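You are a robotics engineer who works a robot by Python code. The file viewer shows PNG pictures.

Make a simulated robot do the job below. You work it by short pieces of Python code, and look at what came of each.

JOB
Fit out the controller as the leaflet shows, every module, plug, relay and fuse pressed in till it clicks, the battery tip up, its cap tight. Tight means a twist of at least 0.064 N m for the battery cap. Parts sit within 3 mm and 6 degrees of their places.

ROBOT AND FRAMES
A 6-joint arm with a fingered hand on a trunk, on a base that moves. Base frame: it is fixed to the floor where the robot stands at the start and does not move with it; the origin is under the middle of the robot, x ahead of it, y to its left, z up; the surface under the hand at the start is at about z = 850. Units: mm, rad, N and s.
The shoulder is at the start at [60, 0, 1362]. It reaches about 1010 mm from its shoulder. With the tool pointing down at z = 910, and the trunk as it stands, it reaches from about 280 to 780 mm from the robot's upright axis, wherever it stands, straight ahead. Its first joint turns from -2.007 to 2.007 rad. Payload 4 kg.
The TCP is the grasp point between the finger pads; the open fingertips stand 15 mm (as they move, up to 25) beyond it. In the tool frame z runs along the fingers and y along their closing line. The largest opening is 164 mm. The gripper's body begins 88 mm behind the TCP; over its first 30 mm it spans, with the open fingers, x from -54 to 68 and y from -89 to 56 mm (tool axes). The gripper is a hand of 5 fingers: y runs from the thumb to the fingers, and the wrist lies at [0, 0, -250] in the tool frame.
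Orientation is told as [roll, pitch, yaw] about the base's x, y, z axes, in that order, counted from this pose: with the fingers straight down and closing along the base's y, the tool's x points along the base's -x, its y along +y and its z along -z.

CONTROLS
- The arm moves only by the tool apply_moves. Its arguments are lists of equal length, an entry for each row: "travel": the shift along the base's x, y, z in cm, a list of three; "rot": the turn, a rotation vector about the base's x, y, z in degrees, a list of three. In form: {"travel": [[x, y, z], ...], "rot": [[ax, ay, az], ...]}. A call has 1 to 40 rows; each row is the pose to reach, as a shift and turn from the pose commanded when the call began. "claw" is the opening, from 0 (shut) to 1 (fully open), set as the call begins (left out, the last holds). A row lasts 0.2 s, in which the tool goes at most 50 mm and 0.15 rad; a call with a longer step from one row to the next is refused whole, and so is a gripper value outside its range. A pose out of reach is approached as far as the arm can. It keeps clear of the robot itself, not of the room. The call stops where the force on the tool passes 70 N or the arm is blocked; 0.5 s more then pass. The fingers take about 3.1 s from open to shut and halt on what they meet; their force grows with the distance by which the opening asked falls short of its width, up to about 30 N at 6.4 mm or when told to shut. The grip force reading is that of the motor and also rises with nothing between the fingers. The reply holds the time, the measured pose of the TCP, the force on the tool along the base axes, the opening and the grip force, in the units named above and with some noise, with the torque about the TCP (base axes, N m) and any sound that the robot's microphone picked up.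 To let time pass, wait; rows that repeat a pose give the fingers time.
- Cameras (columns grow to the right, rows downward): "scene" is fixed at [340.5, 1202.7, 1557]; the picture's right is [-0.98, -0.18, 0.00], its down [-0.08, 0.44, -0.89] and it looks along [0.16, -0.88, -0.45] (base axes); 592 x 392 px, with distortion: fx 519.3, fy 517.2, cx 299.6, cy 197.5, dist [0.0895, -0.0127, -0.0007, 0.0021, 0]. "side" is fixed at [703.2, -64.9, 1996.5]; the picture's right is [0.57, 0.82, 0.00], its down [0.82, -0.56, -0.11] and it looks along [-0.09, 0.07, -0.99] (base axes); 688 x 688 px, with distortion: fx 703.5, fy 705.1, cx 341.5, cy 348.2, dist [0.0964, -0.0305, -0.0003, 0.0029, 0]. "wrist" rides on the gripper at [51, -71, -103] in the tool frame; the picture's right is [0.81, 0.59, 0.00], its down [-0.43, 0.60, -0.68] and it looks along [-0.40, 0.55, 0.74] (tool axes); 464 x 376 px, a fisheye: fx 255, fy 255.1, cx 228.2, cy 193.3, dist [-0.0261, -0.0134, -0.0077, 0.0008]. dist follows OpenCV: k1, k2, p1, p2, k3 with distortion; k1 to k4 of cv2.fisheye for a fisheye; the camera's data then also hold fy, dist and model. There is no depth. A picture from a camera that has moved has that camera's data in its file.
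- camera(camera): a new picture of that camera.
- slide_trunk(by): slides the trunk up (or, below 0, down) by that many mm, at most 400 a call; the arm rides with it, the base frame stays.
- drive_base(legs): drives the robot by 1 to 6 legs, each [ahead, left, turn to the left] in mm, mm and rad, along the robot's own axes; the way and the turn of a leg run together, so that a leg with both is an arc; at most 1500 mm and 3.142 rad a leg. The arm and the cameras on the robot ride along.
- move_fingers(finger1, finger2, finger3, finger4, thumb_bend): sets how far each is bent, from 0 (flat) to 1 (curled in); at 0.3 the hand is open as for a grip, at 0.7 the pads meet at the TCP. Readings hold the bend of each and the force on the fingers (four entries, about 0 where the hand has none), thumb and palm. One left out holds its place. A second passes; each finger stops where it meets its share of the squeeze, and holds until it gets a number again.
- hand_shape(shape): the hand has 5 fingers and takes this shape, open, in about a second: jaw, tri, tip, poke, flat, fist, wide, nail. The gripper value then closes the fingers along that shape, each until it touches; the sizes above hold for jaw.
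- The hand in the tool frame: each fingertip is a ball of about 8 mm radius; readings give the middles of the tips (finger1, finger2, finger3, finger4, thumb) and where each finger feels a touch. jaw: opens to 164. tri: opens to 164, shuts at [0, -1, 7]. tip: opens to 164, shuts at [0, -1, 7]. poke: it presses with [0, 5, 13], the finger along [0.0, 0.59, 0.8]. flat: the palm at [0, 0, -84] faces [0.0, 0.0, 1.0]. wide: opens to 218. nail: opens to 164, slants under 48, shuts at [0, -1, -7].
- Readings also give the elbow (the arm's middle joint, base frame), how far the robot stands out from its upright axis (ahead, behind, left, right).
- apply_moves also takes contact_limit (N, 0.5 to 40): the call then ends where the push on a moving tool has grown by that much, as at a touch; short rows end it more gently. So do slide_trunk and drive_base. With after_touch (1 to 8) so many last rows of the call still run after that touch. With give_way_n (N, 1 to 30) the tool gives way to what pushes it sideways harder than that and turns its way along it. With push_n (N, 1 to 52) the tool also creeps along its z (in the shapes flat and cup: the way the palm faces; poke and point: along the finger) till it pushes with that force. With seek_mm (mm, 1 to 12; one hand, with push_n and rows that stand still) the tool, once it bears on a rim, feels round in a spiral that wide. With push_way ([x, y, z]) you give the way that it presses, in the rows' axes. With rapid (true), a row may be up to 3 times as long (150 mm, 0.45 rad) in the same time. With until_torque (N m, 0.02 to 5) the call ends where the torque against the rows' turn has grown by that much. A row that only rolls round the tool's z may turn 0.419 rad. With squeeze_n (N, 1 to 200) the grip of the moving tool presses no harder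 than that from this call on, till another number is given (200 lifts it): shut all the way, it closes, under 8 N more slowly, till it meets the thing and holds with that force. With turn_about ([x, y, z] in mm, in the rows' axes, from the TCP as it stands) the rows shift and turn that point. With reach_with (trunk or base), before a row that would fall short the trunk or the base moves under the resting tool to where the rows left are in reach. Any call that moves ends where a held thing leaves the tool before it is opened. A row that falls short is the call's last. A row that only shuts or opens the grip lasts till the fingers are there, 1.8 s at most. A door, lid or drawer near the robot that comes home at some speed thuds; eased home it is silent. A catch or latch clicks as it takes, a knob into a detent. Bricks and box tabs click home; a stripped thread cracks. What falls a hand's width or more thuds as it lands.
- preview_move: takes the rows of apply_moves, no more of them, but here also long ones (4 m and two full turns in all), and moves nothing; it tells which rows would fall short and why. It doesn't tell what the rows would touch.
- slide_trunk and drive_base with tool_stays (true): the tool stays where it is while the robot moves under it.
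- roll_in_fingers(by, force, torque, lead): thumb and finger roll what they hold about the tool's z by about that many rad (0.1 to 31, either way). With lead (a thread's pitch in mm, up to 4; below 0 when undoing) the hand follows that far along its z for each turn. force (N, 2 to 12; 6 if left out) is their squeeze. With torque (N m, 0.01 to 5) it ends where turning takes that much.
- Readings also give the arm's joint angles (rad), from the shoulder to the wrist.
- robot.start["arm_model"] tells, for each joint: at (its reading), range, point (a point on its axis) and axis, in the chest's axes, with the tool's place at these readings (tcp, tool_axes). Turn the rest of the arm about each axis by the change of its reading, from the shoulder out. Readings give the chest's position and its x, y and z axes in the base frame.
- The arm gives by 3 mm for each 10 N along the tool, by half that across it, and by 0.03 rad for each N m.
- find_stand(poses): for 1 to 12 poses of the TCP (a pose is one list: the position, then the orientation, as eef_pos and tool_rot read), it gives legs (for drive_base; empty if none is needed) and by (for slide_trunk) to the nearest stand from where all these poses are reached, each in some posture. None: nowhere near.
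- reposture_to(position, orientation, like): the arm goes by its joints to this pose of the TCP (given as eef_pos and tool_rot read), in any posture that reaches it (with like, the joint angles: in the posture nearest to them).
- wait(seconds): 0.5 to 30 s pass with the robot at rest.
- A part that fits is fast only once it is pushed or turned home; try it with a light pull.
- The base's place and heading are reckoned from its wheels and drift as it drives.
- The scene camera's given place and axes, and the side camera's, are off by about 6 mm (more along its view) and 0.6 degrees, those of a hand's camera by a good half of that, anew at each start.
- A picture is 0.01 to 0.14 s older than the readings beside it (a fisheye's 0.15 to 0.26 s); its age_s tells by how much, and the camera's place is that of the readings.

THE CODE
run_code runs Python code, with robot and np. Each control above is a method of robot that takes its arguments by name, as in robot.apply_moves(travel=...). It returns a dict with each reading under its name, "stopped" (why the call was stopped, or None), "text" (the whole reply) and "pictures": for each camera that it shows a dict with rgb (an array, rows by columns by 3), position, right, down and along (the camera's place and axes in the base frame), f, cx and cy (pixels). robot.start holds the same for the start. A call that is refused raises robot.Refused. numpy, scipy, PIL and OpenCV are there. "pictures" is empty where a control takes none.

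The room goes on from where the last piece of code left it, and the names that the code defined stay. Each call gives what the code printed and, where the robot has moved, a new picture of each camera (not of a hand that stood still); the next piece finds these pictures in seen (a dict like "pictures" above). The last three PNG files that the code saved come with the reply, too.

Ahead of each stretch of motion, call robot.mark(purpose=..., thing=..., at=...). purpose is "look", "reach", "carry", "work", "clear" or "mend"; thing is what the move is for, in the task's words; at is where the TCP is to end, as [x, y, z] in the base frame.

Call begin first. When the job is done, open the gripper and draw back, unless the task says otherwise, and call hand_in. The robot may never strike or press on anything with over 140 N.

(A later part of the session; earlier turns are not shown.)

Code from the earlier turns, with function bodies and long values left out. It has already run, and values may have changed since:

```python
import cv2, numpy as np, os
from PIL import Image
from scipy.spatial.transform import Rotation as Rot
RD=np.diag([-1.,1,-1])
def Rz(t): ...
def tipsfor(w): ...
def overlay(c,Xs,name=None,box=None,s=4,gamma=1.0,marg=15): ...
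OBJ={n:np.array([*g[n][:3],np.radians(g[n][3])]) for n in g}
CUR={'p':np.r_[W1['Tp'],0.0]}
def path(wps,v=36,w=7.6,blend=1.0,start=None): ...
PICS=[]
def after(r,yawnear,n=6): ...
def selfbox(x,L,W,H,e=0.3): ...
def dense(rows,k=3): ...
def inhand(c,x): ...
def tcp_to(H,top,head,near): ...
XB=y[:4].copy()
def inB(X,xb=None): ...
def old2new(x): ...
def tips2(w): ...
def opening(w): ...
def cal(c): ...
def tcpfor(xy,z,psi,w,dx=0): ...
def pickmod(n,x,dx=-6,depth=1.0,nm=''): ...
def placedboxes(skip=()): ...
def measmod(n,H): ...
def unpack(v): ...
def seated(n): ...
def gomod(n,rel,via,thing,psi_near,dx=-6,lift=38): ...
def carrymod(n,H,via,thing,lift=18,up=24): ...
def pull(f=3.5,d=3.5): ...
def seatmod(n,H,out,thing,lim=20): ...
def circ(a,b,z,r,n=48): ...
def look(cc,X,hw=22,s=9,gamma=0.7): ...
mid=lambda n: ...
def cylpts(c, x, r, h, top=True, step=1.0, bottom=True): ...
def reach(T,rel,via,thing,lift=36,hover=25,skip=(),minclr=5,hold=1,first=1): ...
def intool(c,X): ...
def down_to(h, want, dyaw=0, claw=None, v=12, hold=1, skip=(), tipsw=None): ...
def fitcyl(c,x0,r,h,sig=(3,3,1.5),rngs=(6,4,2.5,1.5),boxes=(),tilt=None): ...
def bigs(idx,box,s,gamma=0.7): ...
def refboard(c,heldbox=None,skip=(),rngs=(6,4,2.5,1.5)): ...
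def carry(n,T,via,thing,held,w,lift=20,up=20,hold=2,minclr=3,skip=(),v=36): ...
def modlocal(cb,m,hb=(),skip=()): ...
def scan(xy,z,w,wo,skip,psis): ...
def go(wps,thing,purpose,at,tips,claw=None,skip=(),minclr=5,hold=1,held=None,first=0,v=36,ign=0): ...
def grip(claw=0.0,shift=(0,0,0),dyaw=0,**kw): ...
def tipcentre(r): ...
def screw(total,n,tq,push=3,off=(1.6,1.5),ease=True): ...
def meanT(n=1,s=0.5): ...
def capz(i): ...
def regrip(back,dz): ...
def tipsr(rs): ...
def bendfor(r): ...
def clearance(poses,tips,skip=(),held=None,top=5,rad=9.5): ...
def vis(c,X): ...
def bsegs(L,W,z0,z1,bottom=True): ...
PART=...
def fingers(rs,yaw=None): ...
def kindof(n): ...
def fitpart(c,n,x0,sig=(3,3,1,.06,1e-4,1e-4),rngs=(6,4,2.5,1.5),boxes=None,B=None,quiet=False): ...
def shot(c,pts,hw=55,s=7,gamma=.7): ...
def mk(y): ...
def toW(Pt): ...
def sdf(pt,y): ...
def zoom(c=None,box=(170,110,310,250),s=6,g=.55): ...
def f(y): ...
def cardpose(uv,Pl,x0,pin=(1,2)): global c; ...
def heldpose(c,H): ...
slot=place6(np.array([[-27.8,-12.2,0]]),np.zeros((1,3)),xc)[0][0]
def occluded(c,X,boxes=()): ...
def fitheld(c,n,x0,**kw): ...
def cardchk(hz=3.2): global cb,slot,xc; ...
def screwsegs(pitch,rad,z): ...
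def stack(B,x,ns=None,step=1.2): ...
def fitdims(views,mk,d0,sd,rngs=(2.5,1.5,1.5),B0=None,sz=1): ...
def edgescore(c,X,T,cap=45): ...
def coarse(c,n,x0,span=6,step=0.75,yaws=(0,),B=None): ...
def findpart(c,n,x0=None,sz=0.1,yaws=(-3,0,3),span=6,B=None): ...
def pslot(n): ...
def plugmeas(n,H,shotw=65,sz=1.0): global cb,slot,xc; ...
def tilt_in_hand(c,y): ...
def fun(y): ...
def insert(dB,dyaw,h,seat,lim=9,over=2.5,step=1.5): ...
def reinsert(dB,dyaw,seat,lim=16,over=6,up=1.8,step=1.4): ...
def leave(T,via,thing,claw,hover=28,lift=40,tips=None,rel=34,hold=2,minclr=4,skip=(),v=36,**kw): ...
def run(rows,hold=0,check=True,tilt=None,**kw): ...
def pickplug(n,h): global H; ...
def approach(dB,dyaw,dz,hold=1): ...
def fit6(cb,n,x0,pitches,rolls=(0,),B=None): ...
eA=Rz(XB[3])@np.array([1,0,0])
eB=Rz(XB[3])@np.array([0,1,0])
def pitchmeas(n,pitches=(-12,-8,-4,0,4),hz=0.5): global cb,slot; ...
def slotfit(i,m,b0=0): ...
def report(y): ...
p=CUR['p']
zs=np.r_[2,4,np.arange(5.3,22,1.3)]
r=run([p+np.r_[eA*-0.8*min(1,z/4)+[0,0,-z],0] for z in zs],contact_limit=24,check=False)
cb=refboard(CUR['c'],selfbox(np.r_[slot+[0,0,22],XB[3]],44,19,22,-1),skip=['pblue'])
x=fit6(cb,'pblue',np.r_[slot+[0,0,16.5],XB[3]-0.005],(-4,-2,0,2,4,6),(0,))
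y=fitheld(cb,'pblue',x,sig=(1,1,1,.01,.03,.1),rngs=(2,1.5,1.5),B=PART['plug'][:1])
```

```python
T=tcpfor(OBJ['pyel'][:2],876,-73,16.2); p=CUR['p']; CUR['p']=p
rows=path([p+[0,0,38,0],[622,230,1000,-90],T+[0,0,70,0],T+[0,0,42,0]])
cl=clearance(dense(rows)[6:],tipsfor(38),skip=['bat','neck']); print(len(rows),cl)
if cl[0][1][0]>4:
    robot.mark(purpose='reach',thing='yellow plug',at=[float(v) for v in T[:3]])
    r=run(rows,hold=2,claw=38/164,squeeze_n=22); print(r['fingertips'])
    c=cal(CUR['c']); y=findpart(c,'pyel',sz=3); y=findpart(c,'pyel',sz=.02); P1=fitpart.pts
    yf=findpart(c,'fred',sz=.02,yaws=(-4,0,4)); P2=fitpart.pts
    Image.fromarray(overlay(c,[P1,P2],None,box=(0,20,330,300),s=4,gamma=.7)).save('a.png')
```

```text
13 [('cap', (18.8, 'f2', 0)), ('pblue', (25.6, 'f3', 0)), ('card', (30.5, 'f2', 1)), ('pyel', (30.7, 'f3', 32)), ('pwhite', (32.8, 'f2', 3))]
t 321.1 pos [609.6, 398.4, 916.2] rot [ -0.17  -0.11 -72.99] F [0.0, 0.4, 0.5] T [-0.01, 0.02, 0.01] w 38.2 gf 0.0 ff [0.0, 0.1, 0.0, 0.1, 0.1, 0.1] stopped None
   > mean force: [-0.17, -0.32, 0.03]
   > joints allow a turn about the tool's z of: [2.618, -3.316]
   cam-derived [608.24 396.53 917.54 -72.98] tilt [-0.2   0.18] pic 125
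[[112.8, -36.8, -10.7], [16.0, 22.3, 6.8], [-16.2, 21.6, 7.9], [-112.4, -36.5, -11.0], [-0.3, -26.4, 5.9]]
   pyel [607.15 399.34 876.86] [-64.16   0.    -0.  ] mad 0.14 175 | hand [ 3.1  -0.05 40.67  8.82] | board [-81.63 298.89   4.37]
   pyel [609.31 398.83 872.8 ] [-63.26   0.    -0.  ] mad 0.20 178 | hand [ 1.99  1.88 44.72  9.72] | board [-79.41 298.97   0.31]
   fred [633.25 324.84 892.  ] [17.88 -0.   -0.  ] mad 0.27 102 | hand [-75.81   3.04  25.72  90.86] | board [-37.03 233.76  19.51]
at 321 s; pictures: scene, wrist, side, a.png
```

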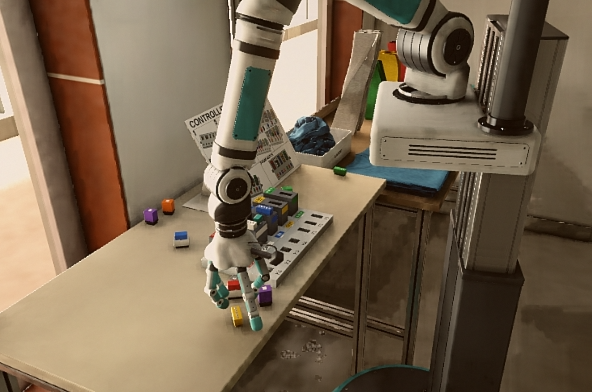

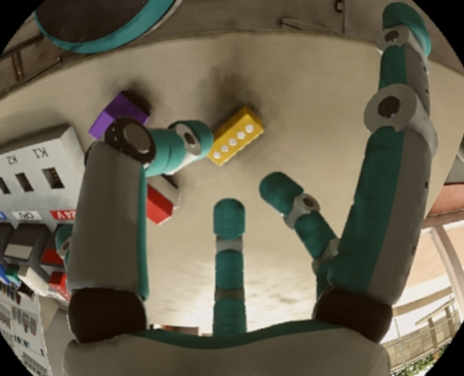

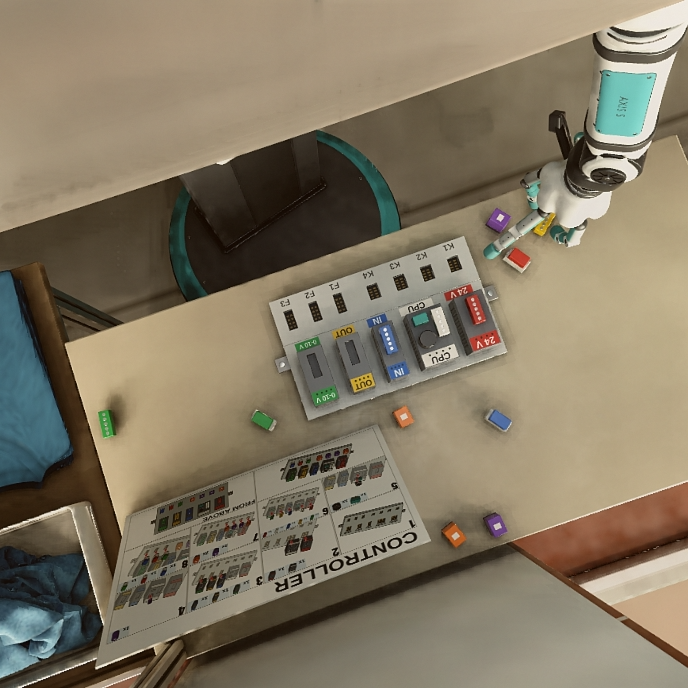

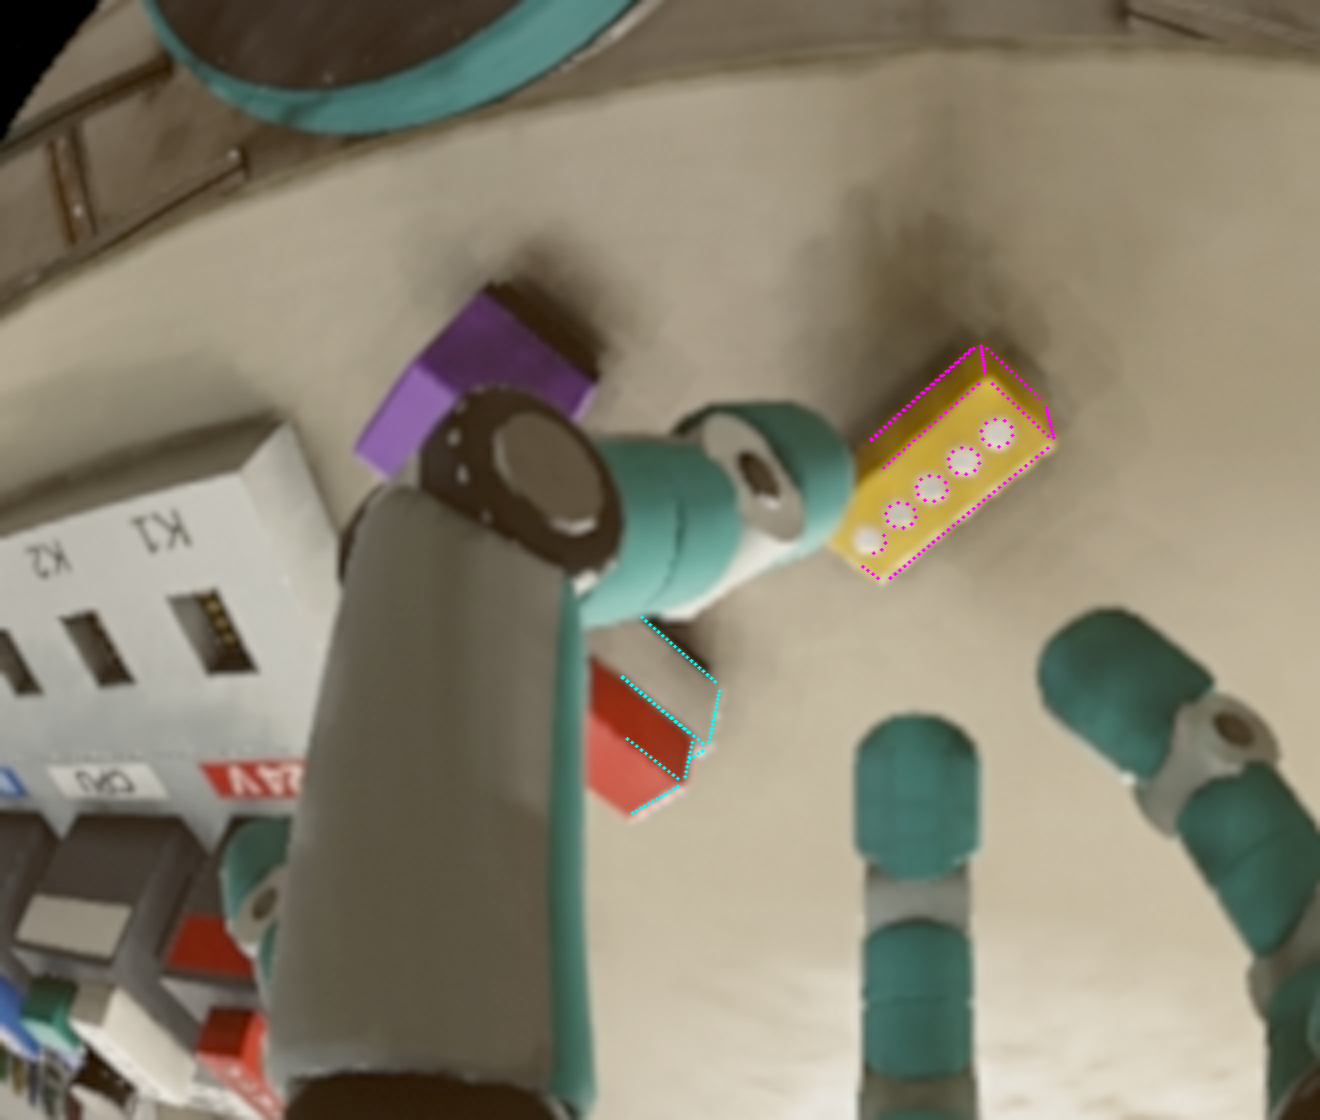

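```python
cb=refboard(CUR['c']); print(cb['Tp']); y=findpart(cb,'pyel',sz=.02); yf=findpart(cb,'fred',sz=.02,yaws=(0,)); OBJ['pyel']=y[:4].copy(); OBJ['fred']=np.r_[yf[:2],892,yf[3]]
h=inhand(cb,y); print(h)
T=tcpfor(y[:2],876,-75,16.2); print([clearance([T,T+[0,0,10,0]],tipsr([r4,14,14,r4,14]),skip=['pyel','table'],top=1)[0] for r4 in (119,112,105,93)])
```

```text
board fit: cam shift [ 1.03 -0.38 -2.1 ] [ 0.24  0.19 -0.14] n 325 mad 0.20
[609.27 396.15 915.44]
   pyel [609.11 398.87 872.8 ] [-64.07   0.    -0.  ] mad 0.15 176 | hand [ 2.54  0.89 42.64  9.05] | board [-79.62 298.96   0.31]
   fred [631.82 326.06 892.  ] [17.1 -0.  -0. ] mad 0.28 100 | hand [-73.68   1.36  23.25  90.21] | board [-38.73 234.57  19.51]
[ 2.54  0.89 42.64  9.05]
[('board', (12.4, 'f4', 0)), ('fred', (9.4, 'f4', 0)), ('fred', (3.7, 'f4', 0)), ('fred', (0.9, 'f4', 0))]
at 321 s; pictures: none, as the robot has not moved
```

```python
r=down_to([2.55,0.85,42.5],[0,-1.3,3.3],dyaw=-2.2,claw=35,v=11,hold=1)
cb=refboard(CUR['c']); y=findpart(cb,'pyel',sz=.02,span=3,yaws=(0,)); h=inhand(cb,y); y2=findpart(cb,'pyel',sz=3,span=3,yaws=(0,))
Image.fromarray(shot(cb,[fitpart.pts],hw=60,s=7)).save('a.png')
if abs(h[0])<2 and abs(h[1]+1.3)<2 and 2<h[2]<4.8:
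    r=grip(9/164); c=cal(CUR['c']); x=coarse(c,'pyel',heldpose(c,np.r_[h[0],-0.8,h[2]-1.3,2]),span=2.25,yaws=(-3,0,3,6)); y=fitheld(c,'pyel',x,sig=(2,2,.7,.05,.02,.02),rngs=(2.5,1.5,1.5)); H=inhand(c,y); print(tilt_in_hand(c,y))
    Image.fromarray(shot(c,[fitpart.pts],hw=60,s=7)).save('b.png')
```

```text
t 322.6 pos [613.3, 401.8, 878.6] rot [  0.    -0.46 -75.29] F [0.5, 0.2, -0.4] T [0.0, 0.03, -0.01] w 36.4 gf 0.1 ff [0.0, 0.0, 0.1, 0.0, 0.0, 0.0] stopped None
   > joints allow a turn about the tool's z of: [2.443, -3.491]
   cam-derived [612.32 401.51 878.55 -75.41] tilt [-0.35 -0.18] pic 126
   board fit: cam shift [-1.6  -1.89  0.47] [0.09 0.26 0.08] n 285 mad 0.24
   pyel [609.7  398.96 872.81] [-64.71   0.    -0.  ] mad 0.19 213 | hand [-0.36 -1.14  6.21 10.62] | board [-79.07 299.2    0.32]
   pyel [608.99 399.21 873.87] [-64.47   0.     0.  ] mad 0.15 215 | hand [ 0.06 -1.77  5.15 10.86] | board [-79.83 299.25   1.38]
at 323 s; pictures: scene, wrist, side, a.png
```

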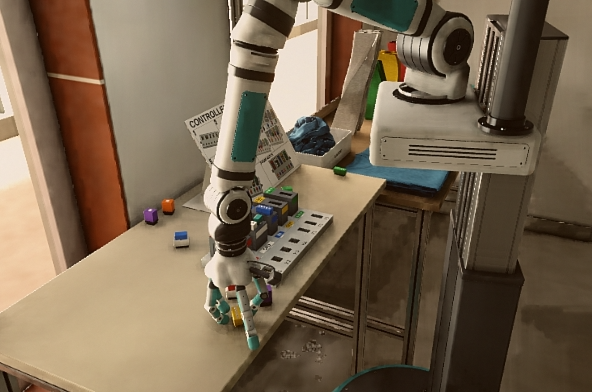

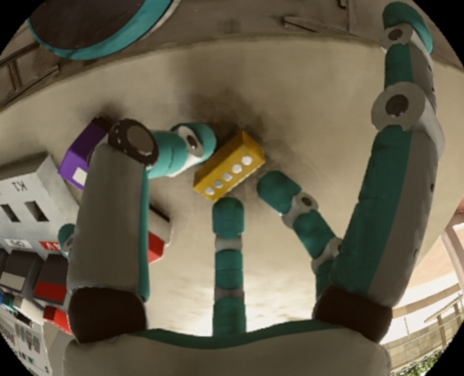

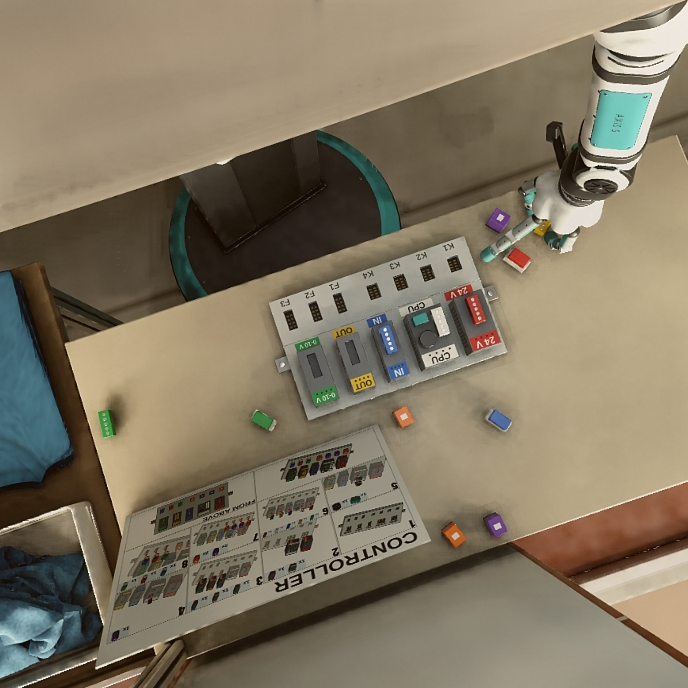

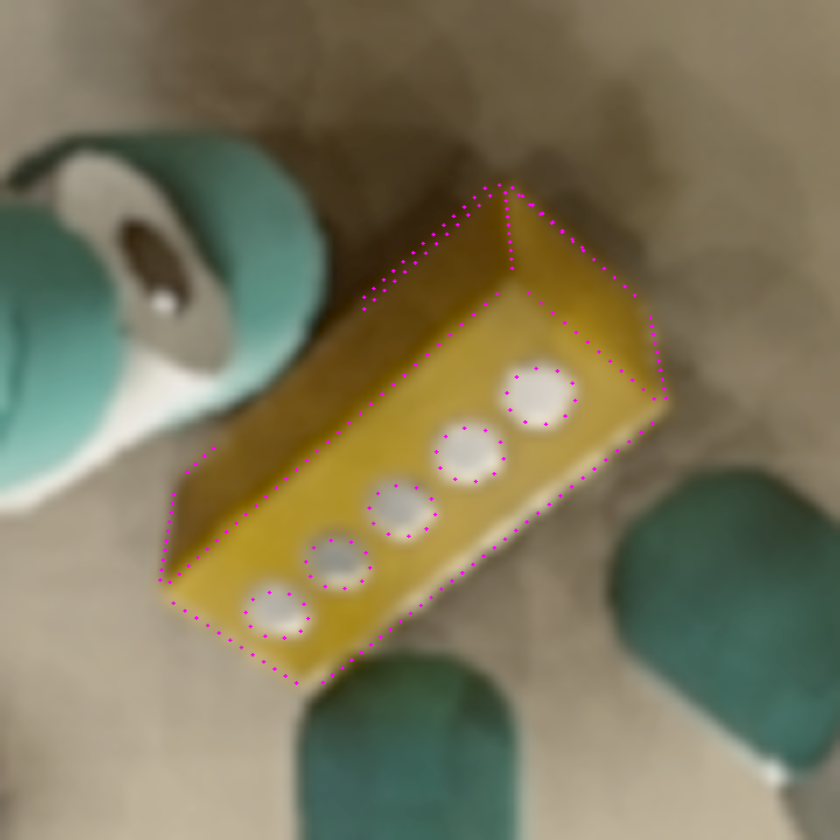

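```python
r=run([CUR['p']+[0,0,-2.5,0]],check=False)
r=grip(9/164); c=cal(CUR['c']); x=coarse(c,'pyel',heldpose(c,np.r_[0,-0.8,2.0,2]),span=2.25,yaws=(-3,0,3,6)); y=fitheld(c,'pyel',x,sig=(2,2,.7,.05,.02,.02),rngs=(2.5,1.5,1.5)); H=inhand(c,y); print(tilt_in_hand(c,y))
Image.fromarray(shot(c,[fitpart.pts],hw=60,s=7)).save('a.png')
```

```text
t 323.3 pos [612.2, 402.1, 875.9] rot [  0.    -0.46 -75.29] F [-0.1, -0.5, 0.7] T [-0.01, 0.01, 0.0] w 36.4 gf 0.0 ff [0.1, 0.0, 0.1, 0.1, 0.1, 0.0] stopped None
   > joints allow a turn about the tool's z of: [2.443, -3.491]
   cam-derived [612.51 402.09 875.92 -75.22] tilt [-0.45 -0.12] pic 127
t 324.8 pos [611.8, 401.6, 875.7] rot [  0.    -0.46 -75.29] F [0.6, -0.4, -0.2] T [0.0, 0.01, 0.0] w 20.9 gf 22.0 ff [0.0, 9.3, 8.9, 0.0, 18.2, 0.1] stopped None
   > mean force: [0.12, 0.0, 0.1]
   > touch: [-, [8.1, 7.2, 5.6], [-8.2, 7.4, 4.9], -, [-0.1, -10.1, 5.9]]
   > joints allow a turn about the tool's z of: [2.443, -3.491]
   cam-derived [609.91 400.76 874.55 -75.3 ] tilt [-0.41 -0.09] pic 128
   tips [[98.5, -32.0, 0.3], [8.6, 13.3, 5.1], [-7.7, 13.0, 4.4], [-99.1, -31.8, 0.2], [0.2, -15.5, 5.5]] [0.19, 0.68, 0.67, 0.18, 0.65]
   pyel [608.8  399.3  874.83] [-73.7    1.75  -0.83] mad 0.16 155 | hand [-1.13 -1.45 -0.27  1.59] | board [-80.03 299.29   2.34]
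[1.89 1.26]
at 325 s; pictures: scene, wrist, side, a.png
```

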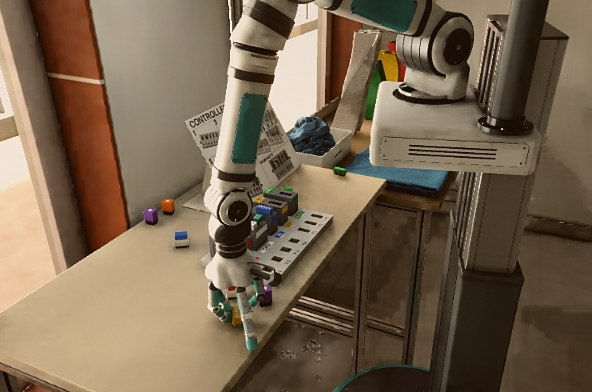

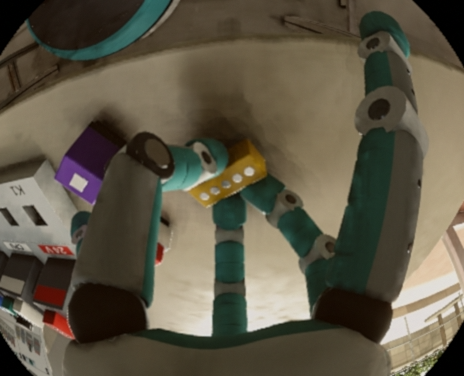

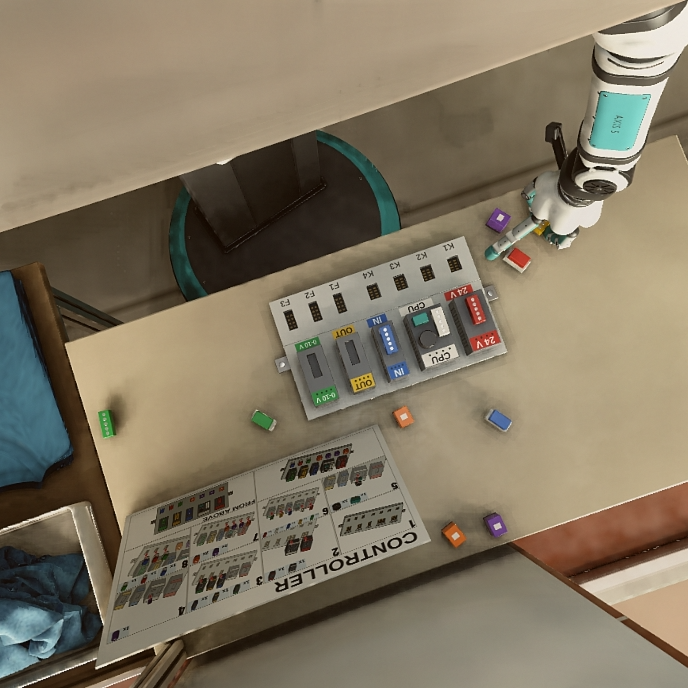

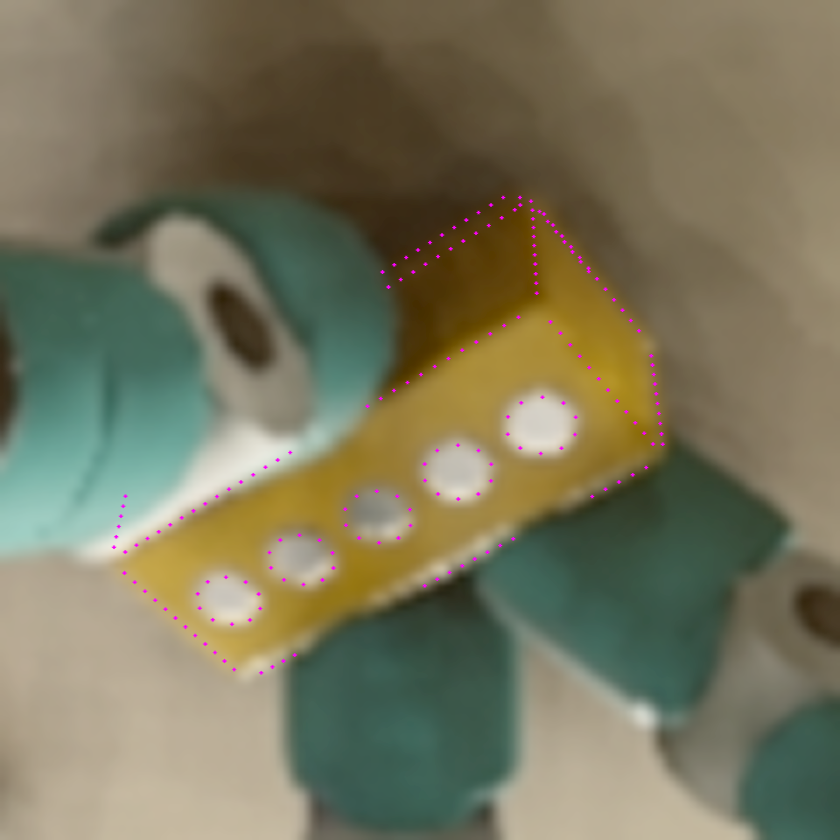

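```python
def touchy(r=None):
    r=r or CUR['c']['rd']; l=[l for l in r['text'].split('\n') if l.startswith('touch:')][0][6:].replace('-,','None,').replace('-]','None]'); t=eval(l)
    return ((t[1][1]+t[2][1])/2+t[4][1])/2
print(touchy())
T=tcp_to(H,pslot('pyel')+[0,0,22.6+5.5],np.degrees(XB[3])-0.37,-15); heldP=(np.array([-21.5,-10,-1]),np.array([19.5,7,23]))
r=carry('pyel',T,[[612,330,975,-62],[615,150,995,-32]],'yellow plug',heldP,9,lift=50,up=28,skip=['bat','neck'],minclr=3.5)
print(touchy()); y,im=plugmeas('pyel',H,shotw=60,sz=3); Image.fromarray(im).save('a.png')
```

```text
-1.3999999999999995
[614.46  18.53 954.92 -17.06] 15 [('fred', (1.5, 'f4', 0)), ('out', (4.8, 'held', 41)), ('pblue', (19.7, 'held', 33)), ('pred', (21.3, 'f4', 12)), ('cap', (22.0, 'f4', 19))]
NOT MOVED
-1.3999999999999995
   board fit: cam shift [ 0.02 -1.21  0.38] [ 0.15  0.19 -0.03] n 304 mad 0.24
   out [630.37  12.7  927.09] [-15.1   0.    0. ] n 0 mad -1.00 | board [ 41.5  -68.35  54.6 ] dyaw 0.00
   slot local-global [0. 0. 0.]
   pyel [608.82 398.08 875.21] [-73.79   1.85  -0.82] mad 0.15 148 | hand [-1.14 -1.44 -0.27  1.54] | board [-79.69 298.12   2.73]
      foot-slot [-105.27  367.26  -74.46] top-slot [-105.39  366.47  -51.87] dyaw -58.69
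   pyel [608.54 398.18 875.57] [-73.58   2.03  -0.32] mad 0.15 156 | hand [-0.98 -1.69 -0.63  1.74] | board [-79.99 298.14   3.08]
      foot-slot [-105.78  367.3   -74.1 ] top-slot [-105.69  366.49  -51.52] dyaw -58.49
at 325 s; pictures: a.png
```

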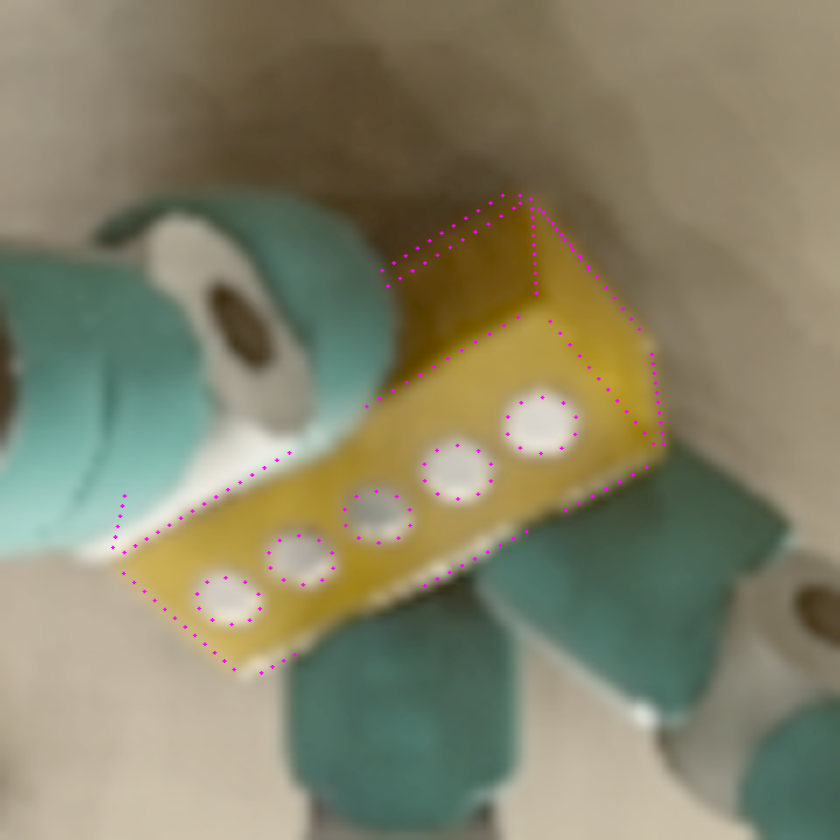

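```python
p=CUR['p']; rows=path([p+[0,0,55,0],[612,330,978,-62],[615,150,995,-32],T+[0,0,28,0],T])
cl=clearance(dense(rows)[7:],tips2(9),skip=['pyel','table','bat','neck'],held=heldP); print(cl)
if cl[0][1][0]>3:
    robot.mark(purpose='carry',thing='yellow plug',at=[float(v) for v in T[:3]])
    r=run(rows,hold=2); print(touchy()); y,im=plugmeas('pyel',H,shotw=60,sz=3); print(tilt_in_hand(cb,y)); Image.fromarray(im).save('a.png')
```

```text
[('out', (4.8, 'held', 37)), ('pblue', (19.6, 'held', 29)), ('cap', (23.0, 'held', 23)), ('pred', (23.5, 'f4', 9)), ('card', (23.6, 'held', 24))]
t 328.6 pos [613.6, 19.5, 954.6] rot [ -0.34  -0.11 -17.07] F [0.2, -0.2, -0.3] T [-0.01, 0.02, -0.02] w 20.2 gf 21.9 ff [0.0, 9.9, 10.1, 0.0, 20.1, 0.0] stopped None
   > mean force: [-0.01, -0.24, -0.43]
   > touch: [-, [8.2, 6.1, 4.0], [-7.8, 6.3, 4.8], -, [-0.1, -10.8, 4.9]]
   > joints allow a turn about the tool's z of: [4.538, -1.571]
   cam-derived [612.86  19.56 953.94 -17.06] tilt [-0.36 -0.06] pic 129
-2.3000000000000007
   board fit: cam shift [ 0.22 -1.19  1.24] [ 0.07 -0.05  0.  ] n 649 mad 0.20
   out [629.65  12.24 927.05] [-15.93  -0.08  -0.24] n 130 mad 0.15 | board [ 40.93 -68.97  54.56] dyaw -0.83
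   slot local-global [-0.57 -0.39 -0.11]
   pyel [613.14  15.43 955.47] [-15.36   3.66   1.77] mad 0.19 171 | hand [-0.91 -2.79 -0.27  1.69] | board [ 24.15 -70.19  82.98]
      foot-slot [-2.6  -0.63  5.84] top-slot [-1.55 -1.84 28.38] dyaw -0.26
   pyel [612.76  15.11 956.12] [-15.3    2.59   2.02] mad 0.20 177 | hand [-0.65 -3.21 -0.91  1.76] | board [ 23.87 -70.61  83.63]
      foot-slot [-2.87 -1.48  6.46] top-slot [-1.83 -2.26 29.03] dyaw -0.20
[2.88 2.13]
at 329 s; pictures: scene, wrist, side, a.png
```

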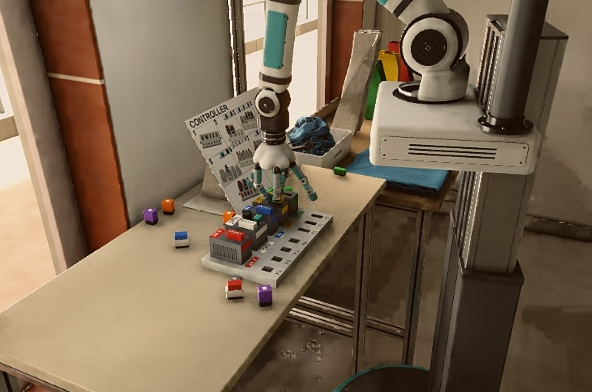

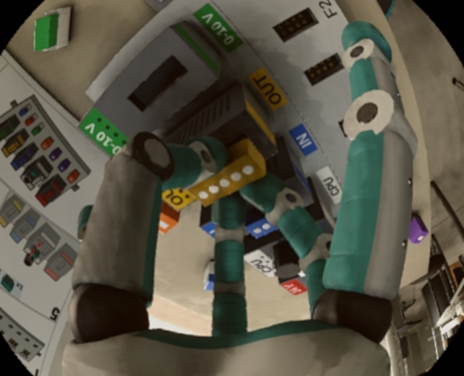

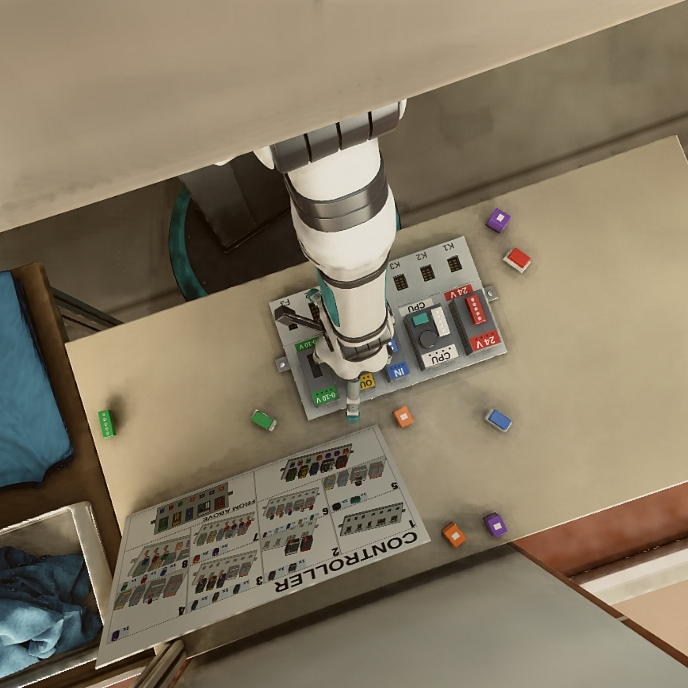

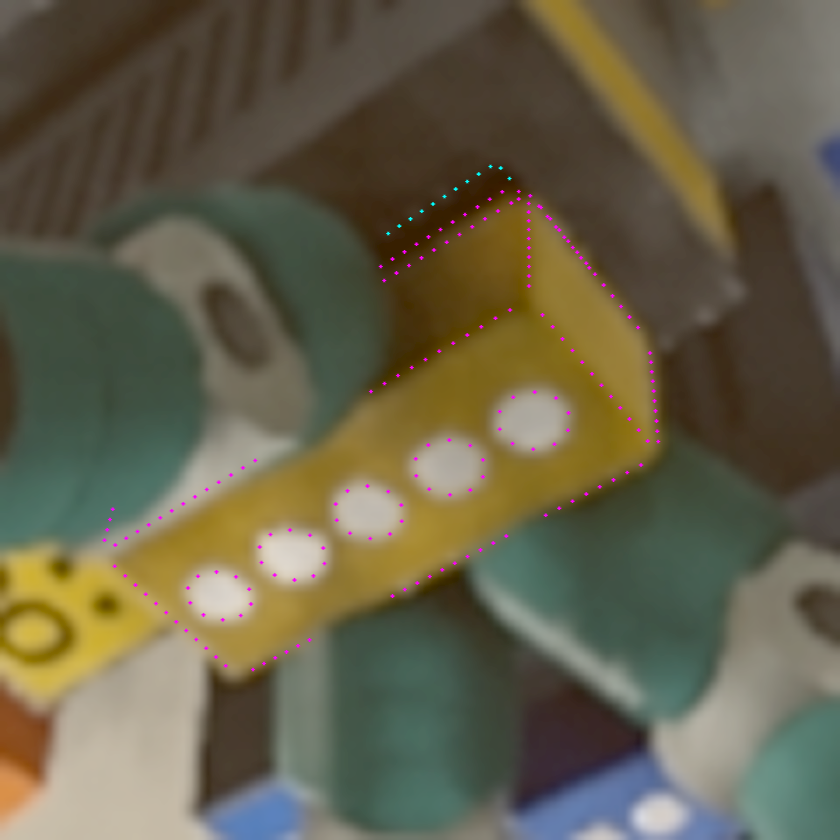

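```python
def run(rows,hold=0,check=True,tilt=None,tfrom=0,tn=3,**kw):
    rows=np.array(rows,float); rows=np.vstack([rows]+[rows[-1:]]*hold); d=rows-CUR['p']
    tl=np.zeros(3) if tilt is None else np.r_[tilt[:2],0]
    rot=[]
    for i,a in enumerate(d[:,3]):
        k=np.clip((i+1-tfrom)/tn,0,1); R=Rot.from_rotvec([0,0,np.radians(a)])*Rot.from_rotvec(np.radians(tl*k)); v=np.degrees(R.as_rotvec())
        if abs(a)>179: 
            n=np.linalg.norm(v); v=v if abs(v[2]-a)<90 else v*(n-360)/n
        rot.append(v.tolist())
    A=dict(travel=(d[:,:3]/10).tolist(),rot=rot)
    if check and np.abs(d[:,:3]).max()>15:
        t=robot.preview_move(**A)['text']
        if 'every row is in reach' not in t: raise Exception('PREVIEW: '+t)
    r=robot.apply_moves(**A,**kw)
    c=after(r,rows[-1,3])
    if r['stopped'] or 'out of reach' in r['text'] or any(k in kw for k in('push_n','give_way_n')): CUR['p']=CUR['m'].copy()
    else: CUR['p']=rows[-1].copy()
    return r
def handtilt(): c=CUR['c']; return np.degrees(Rot.from_matrix(c['TR']@RD@Rz(-np.radians(CUR['m'][3]))).as_rotvec()[:2])
def approach(dB,dyaw,dz,tB=(0,0),arm=22.5,hold=1):
    # tB: tilt to add (board axes, deg) about the foot, which lies arm mm under the TCP
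    tw=Rz(XB[3])@np.r_[tB,0]; dW=Rz(XB[3])@np.r_[dB,0]+np.cross(np.radians(tw),[0,0,arm]); p=CUR['p']; p1=p+np.r_[dW,dyaw]
    return run([p+(p1-p)*0.7-[0,0,dz*0.4,0],p1-[0,0,dz,0]],hold=hold,check=False,tilt=tw,tn=2)
robot.mark(purpose='work',thing='yellow plug',at=[float(v) for v in pslot('pyel')+[0,0,16]])
r=approach([2.2,0.3],-0.2,3.5,tB=(-2.0,-2.3))
print(touchy()); y,im=plugmeas('pyel',np.array([-0.9,-2.6,-0.2,1.7]),shotw=60,sz=3); print(np.degrees(Rz(XB[3]).T@np.r_[y[4:],0])); Image.fromarray(im).save('a.png')
```

```text
t 329.3 pos [616.3, 19.6, 949.8] rot [ -1.89  -2.58 -16.96] F [-0.9, -0.3, 0.1] T [-0.01, 0.01, 0.01] w 20.2 gf 22.5 ff [0.0, 10.2, 10.1, 0.0, 20.4, 0.1] stopped None
   > touch: [-, [8.1, 6.4, 3.6], [-7.9, 5.3, 5.1], -, [0.4, -11.1, 4.8]]
   > joints allow a turn about the tool's z of: [4.014, -2.094]
   cam-derived [614.74  19.36 952.19 -16.88] tilt [-2.72 -1.83] pic 130
-2.625
   board fit: cam shift [ 0.25 -0.64 -0.75] [ 0.13  0.02 -0.08] n 578 mad 0.19
   out [629.64  12.37 927.07] [-16.08  -0.06  -0.22] n 102 mad 0.09 | board [ 40.88 -68.85  54.58] dyaw -0.99
   slot local-global [-0.62 -0.23 -0.08]
   pyel [615.09  15.74 951.77] [-15.05   1.71   0.46] mad 0.20 153 | hand [-0.98 -2.83 -0.19  1.92] | board [ 25.96 -69.39  79.28]
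      foot-slot [-0.09 -0.43  2.09] top-slot [ 0.26 -1.04 24.68] dyaw 0.05
   pyel [614.92  15.65 952.11] [-14.83   0.26   0.78] mad 0.22 156 | hand [-0.85 -2.98 -0.53  2.13] | board [ 25.81 -69.52  79.62]
      foot-slot [-0.22 -1.16  2.42] top-slot [ 0.11 -1.17 25.02] dyaw 0.27
[0.05 0.82 0.  ]
at 329 s; pictures: scene, wrist, side, a.png
```

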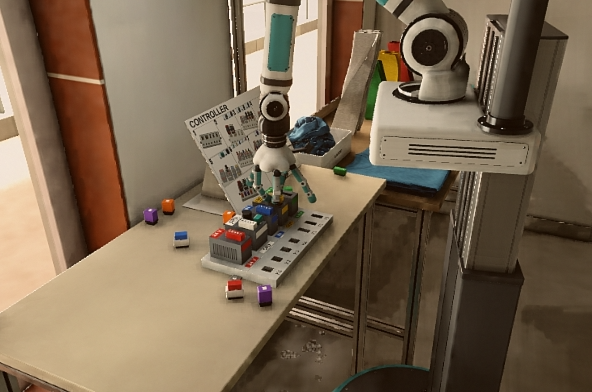

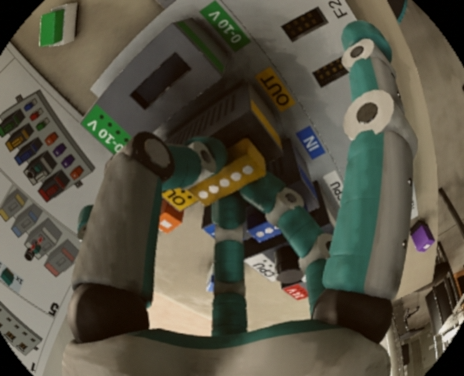

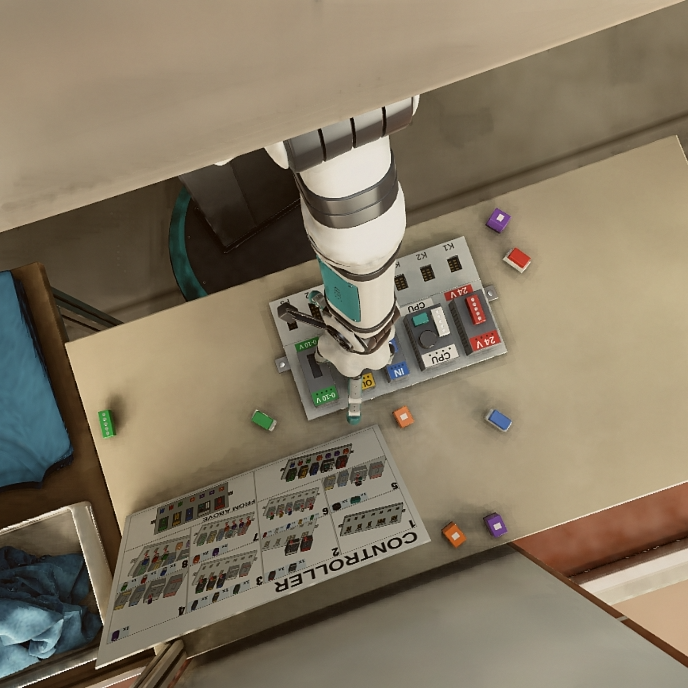

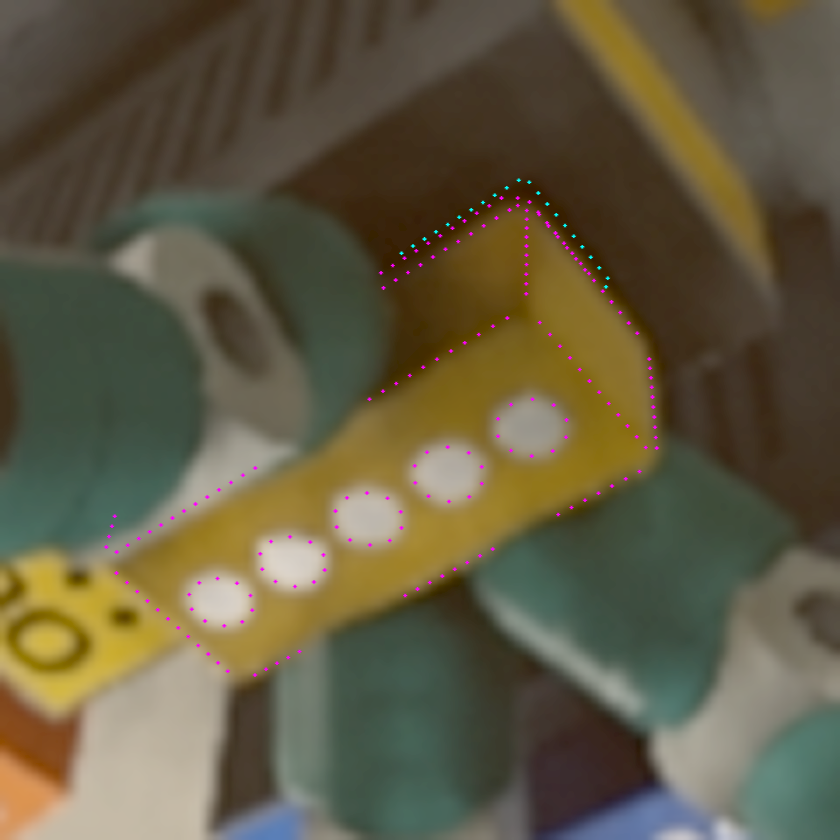

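```python
r=insert([-0.6,0.3],-0.5,2.2,4.5,lim=3.5,over=1.5,step=1.0)
print(touchy()); y,im=plugmeas('pyel',np.array([-0.9,-2.7,-0.2,1.8]),shotw=60,sz=3); print(np.degrees(Rz(XB[3]).T@np.r_[y[4:],0])); Image.fromarray(im).save('a.png')
```

```text
t 331.3 pos [615.6, 20.7, 949.1] rot [ -2.01  -2.58 -17.48] F [0.8, 1.3, 1.5] T [0.04, -0.01, 0.02] w 20.0 gf 22.3 ff [0.0, 11.3, 11.6, 0.0, 21.1, 0.0] stopped stopped in row 7: the force on the tool changed by as much as was asked; the commanded pose now lies on the row's line, as far along as the tool got
   > touch: [-, [9.3, 6.2, 4.8], [-8.7, 6.1, 5.3], -, [0.6, -10.5, 4.7]]
   > joints allow a turn about the tool's z of: [4.014, -2.094]
   > stopped in row 7: the force on the tool changed by as much as was asked; the commanded pose now lies on the row's line, as far along as the tool got
   cam-derived [615.67  20.12 948.71 -17.56] tilt [-2.56 -1.78] pic 131
   sunk 3.5 of 6.7 no sound
-2.175
   board fit: cam shift [-1.13 -0.59 -0.39] [-0.11 -0.07  0.09] n 551 mad 0.20
   out [629.52  12.01 927.08] [-16.15  -0.05  -0.2 ] n 92 mad 0.14 | board [ 40.86 -69.23  54.59] dyaw -1.05
   slot local-global [-0.64 -0.59 -0.06]
   pyel [614.36  15.97 948.66] [-15.64   1.19  -0.48] mad 0.16 149 | hand [-0.91 -3.46 -0.18  1.82] | board [ 25.19 -69.36  76.17]
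      foot-slot [-0.45 -0.51 -1.02] top-slot [-0.51 -1.01 21.57] dyaw -0.55
   pyel [614.15  15.81 948.99] [-15.66   0.88  -0.4 ] mad 0.16 156 | hand [-0.78 -3.68 -0.5   1.81] | board [ 25.03 -69.57  76.5 ]
      foot-slot [-0.61 -0.84 -0.69] top-slot [-0.67 -1.22 21.9 ] dyaw -0.56
[ 0.95 -0.16  0.  ]
at 331 s; pictures: scene, wrist, side, a.png
```

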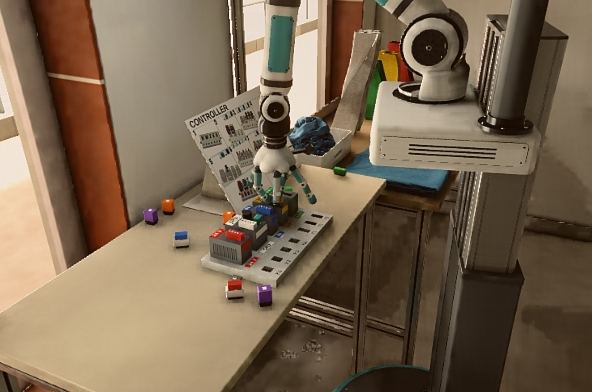

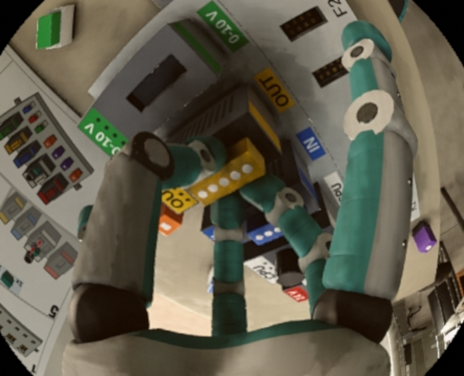

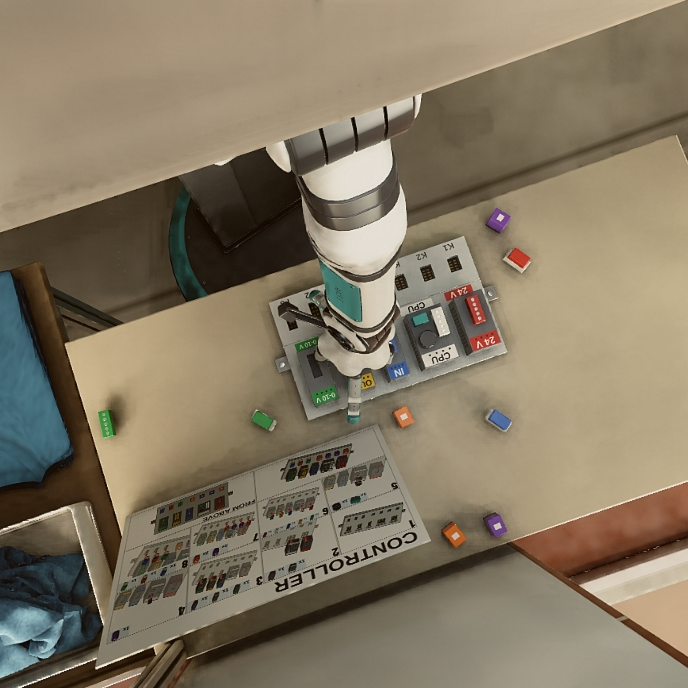

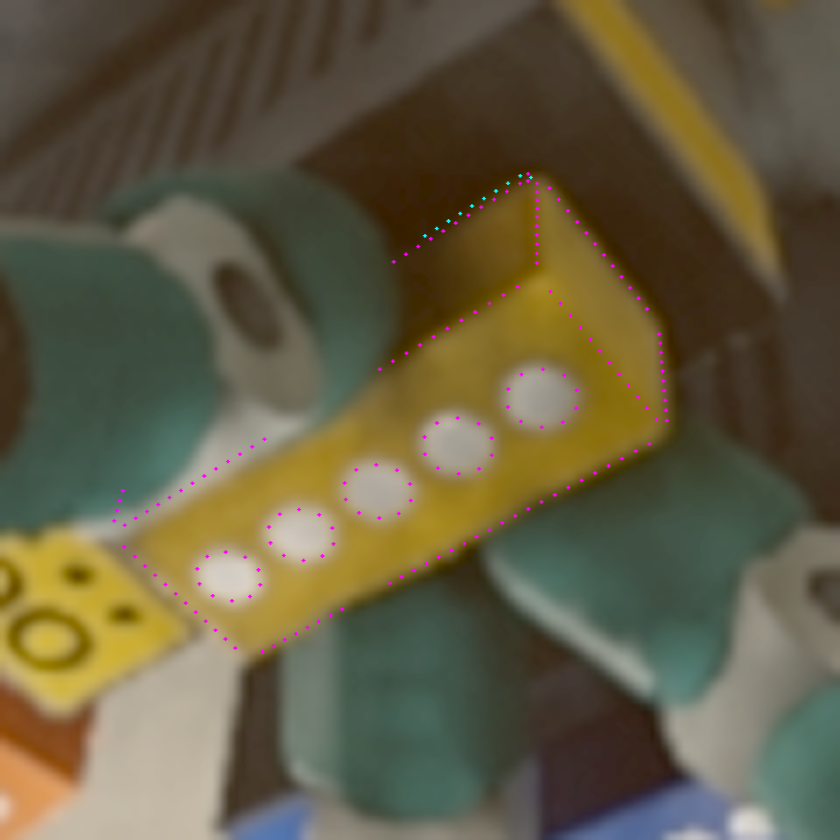

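```python
p=CUR['p']; z0=CUR['m'][2]; rows=[p+np.r_[eB*0.4+[0,0,0.6],0],p+np.r_[eB*0.9+[0,0,0.6],0]]+[p+np.r_[eB*0.9+[0,0,-z],0] for z in np.arange(0.4,7.5,1.0)]
r=run(rows,contact_limit=5,check=False); print('sunk',z0-CUR['m'][2])
print(touchy()); y,im=plugmeas('pyel',np.array([-0.9,-3,-0.3,1.8]),shotw=60,sz=3); print(np.degrees(Rz(XB[3]).T@np.r_[y[4:],0])); Image.fromarray(im).save('a.png')
```

```text
t 333.1 pos [616.0, 20.5, 948.1] rot [ -1.95  -2.52 -17.42] F [-0.5, -0.8, 0.1] T [-0.02, -0.02, 0.01] w 20.5 gf 22.0 ff [0.1, 10.5, 10.7, 0.1, 22.0, 0.1] stopped stopped in row 6: the force on the tool changed by as much as was asked; the commanded pose now lies on the row's line, as far along as the tool got
   > touch: [-, [8.6, 5.4, 5.0], [-9.6, 6.6, 5.0], -, [0.1, -10.9, 5.3]]
   > joints allow a turn about the tool's z of: [4.014, -2.094]
   > stopped in row 6: the force on the tool changed by as much as was asked; the commanded pose now lies on the row's line, as far along as the tool got
   cam-derived [614.94  20.61 948.31 -17.46] tilt [-2.64 -1.76] pic 132
sunk 0.399637505651981
-2.45
   board fit: cam shift [-0.67 -0.43 -0.56] [-0.12 -0.09  0.02] n 555 mad 0.19
   out [629.74  12.54 927.17] [-15.72  -0.07  -0.34] n 106 mad 0.19 | board [ 40.93 -68.66  54.68] dyaw -0.62
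   slot local-global [-0.57 -0.14 -0.02]
   pyel [614.1   16.48 948.2 ] [-16.09   0.31  -1.45] mad 0.16 154 | hand [-0.96 -3.59 -0.28  1.35] | board [ 24.8  -68.93  75.72]
      foot-slot [-0.38 -0.31 -1.48] top-slot [-0.9  -0.58 21.12] dyaw -0.99
   pyel [613.74  16.22 948.77] [-16.07  -0.06  -1.32] mad 0.15 157 | hand [-0.73 -3.97 -0.84  1.36] | board [ 24.52 -69.28  76.28]
      foot-slot [-0.67 -0.82 -0.91] top-slot [-1.18 -0.93 21.68] dyaw -0.97
[ 0.28 -1.29  0.  ]
at 333 s; pictures: scene, wrist, side, a.png
```

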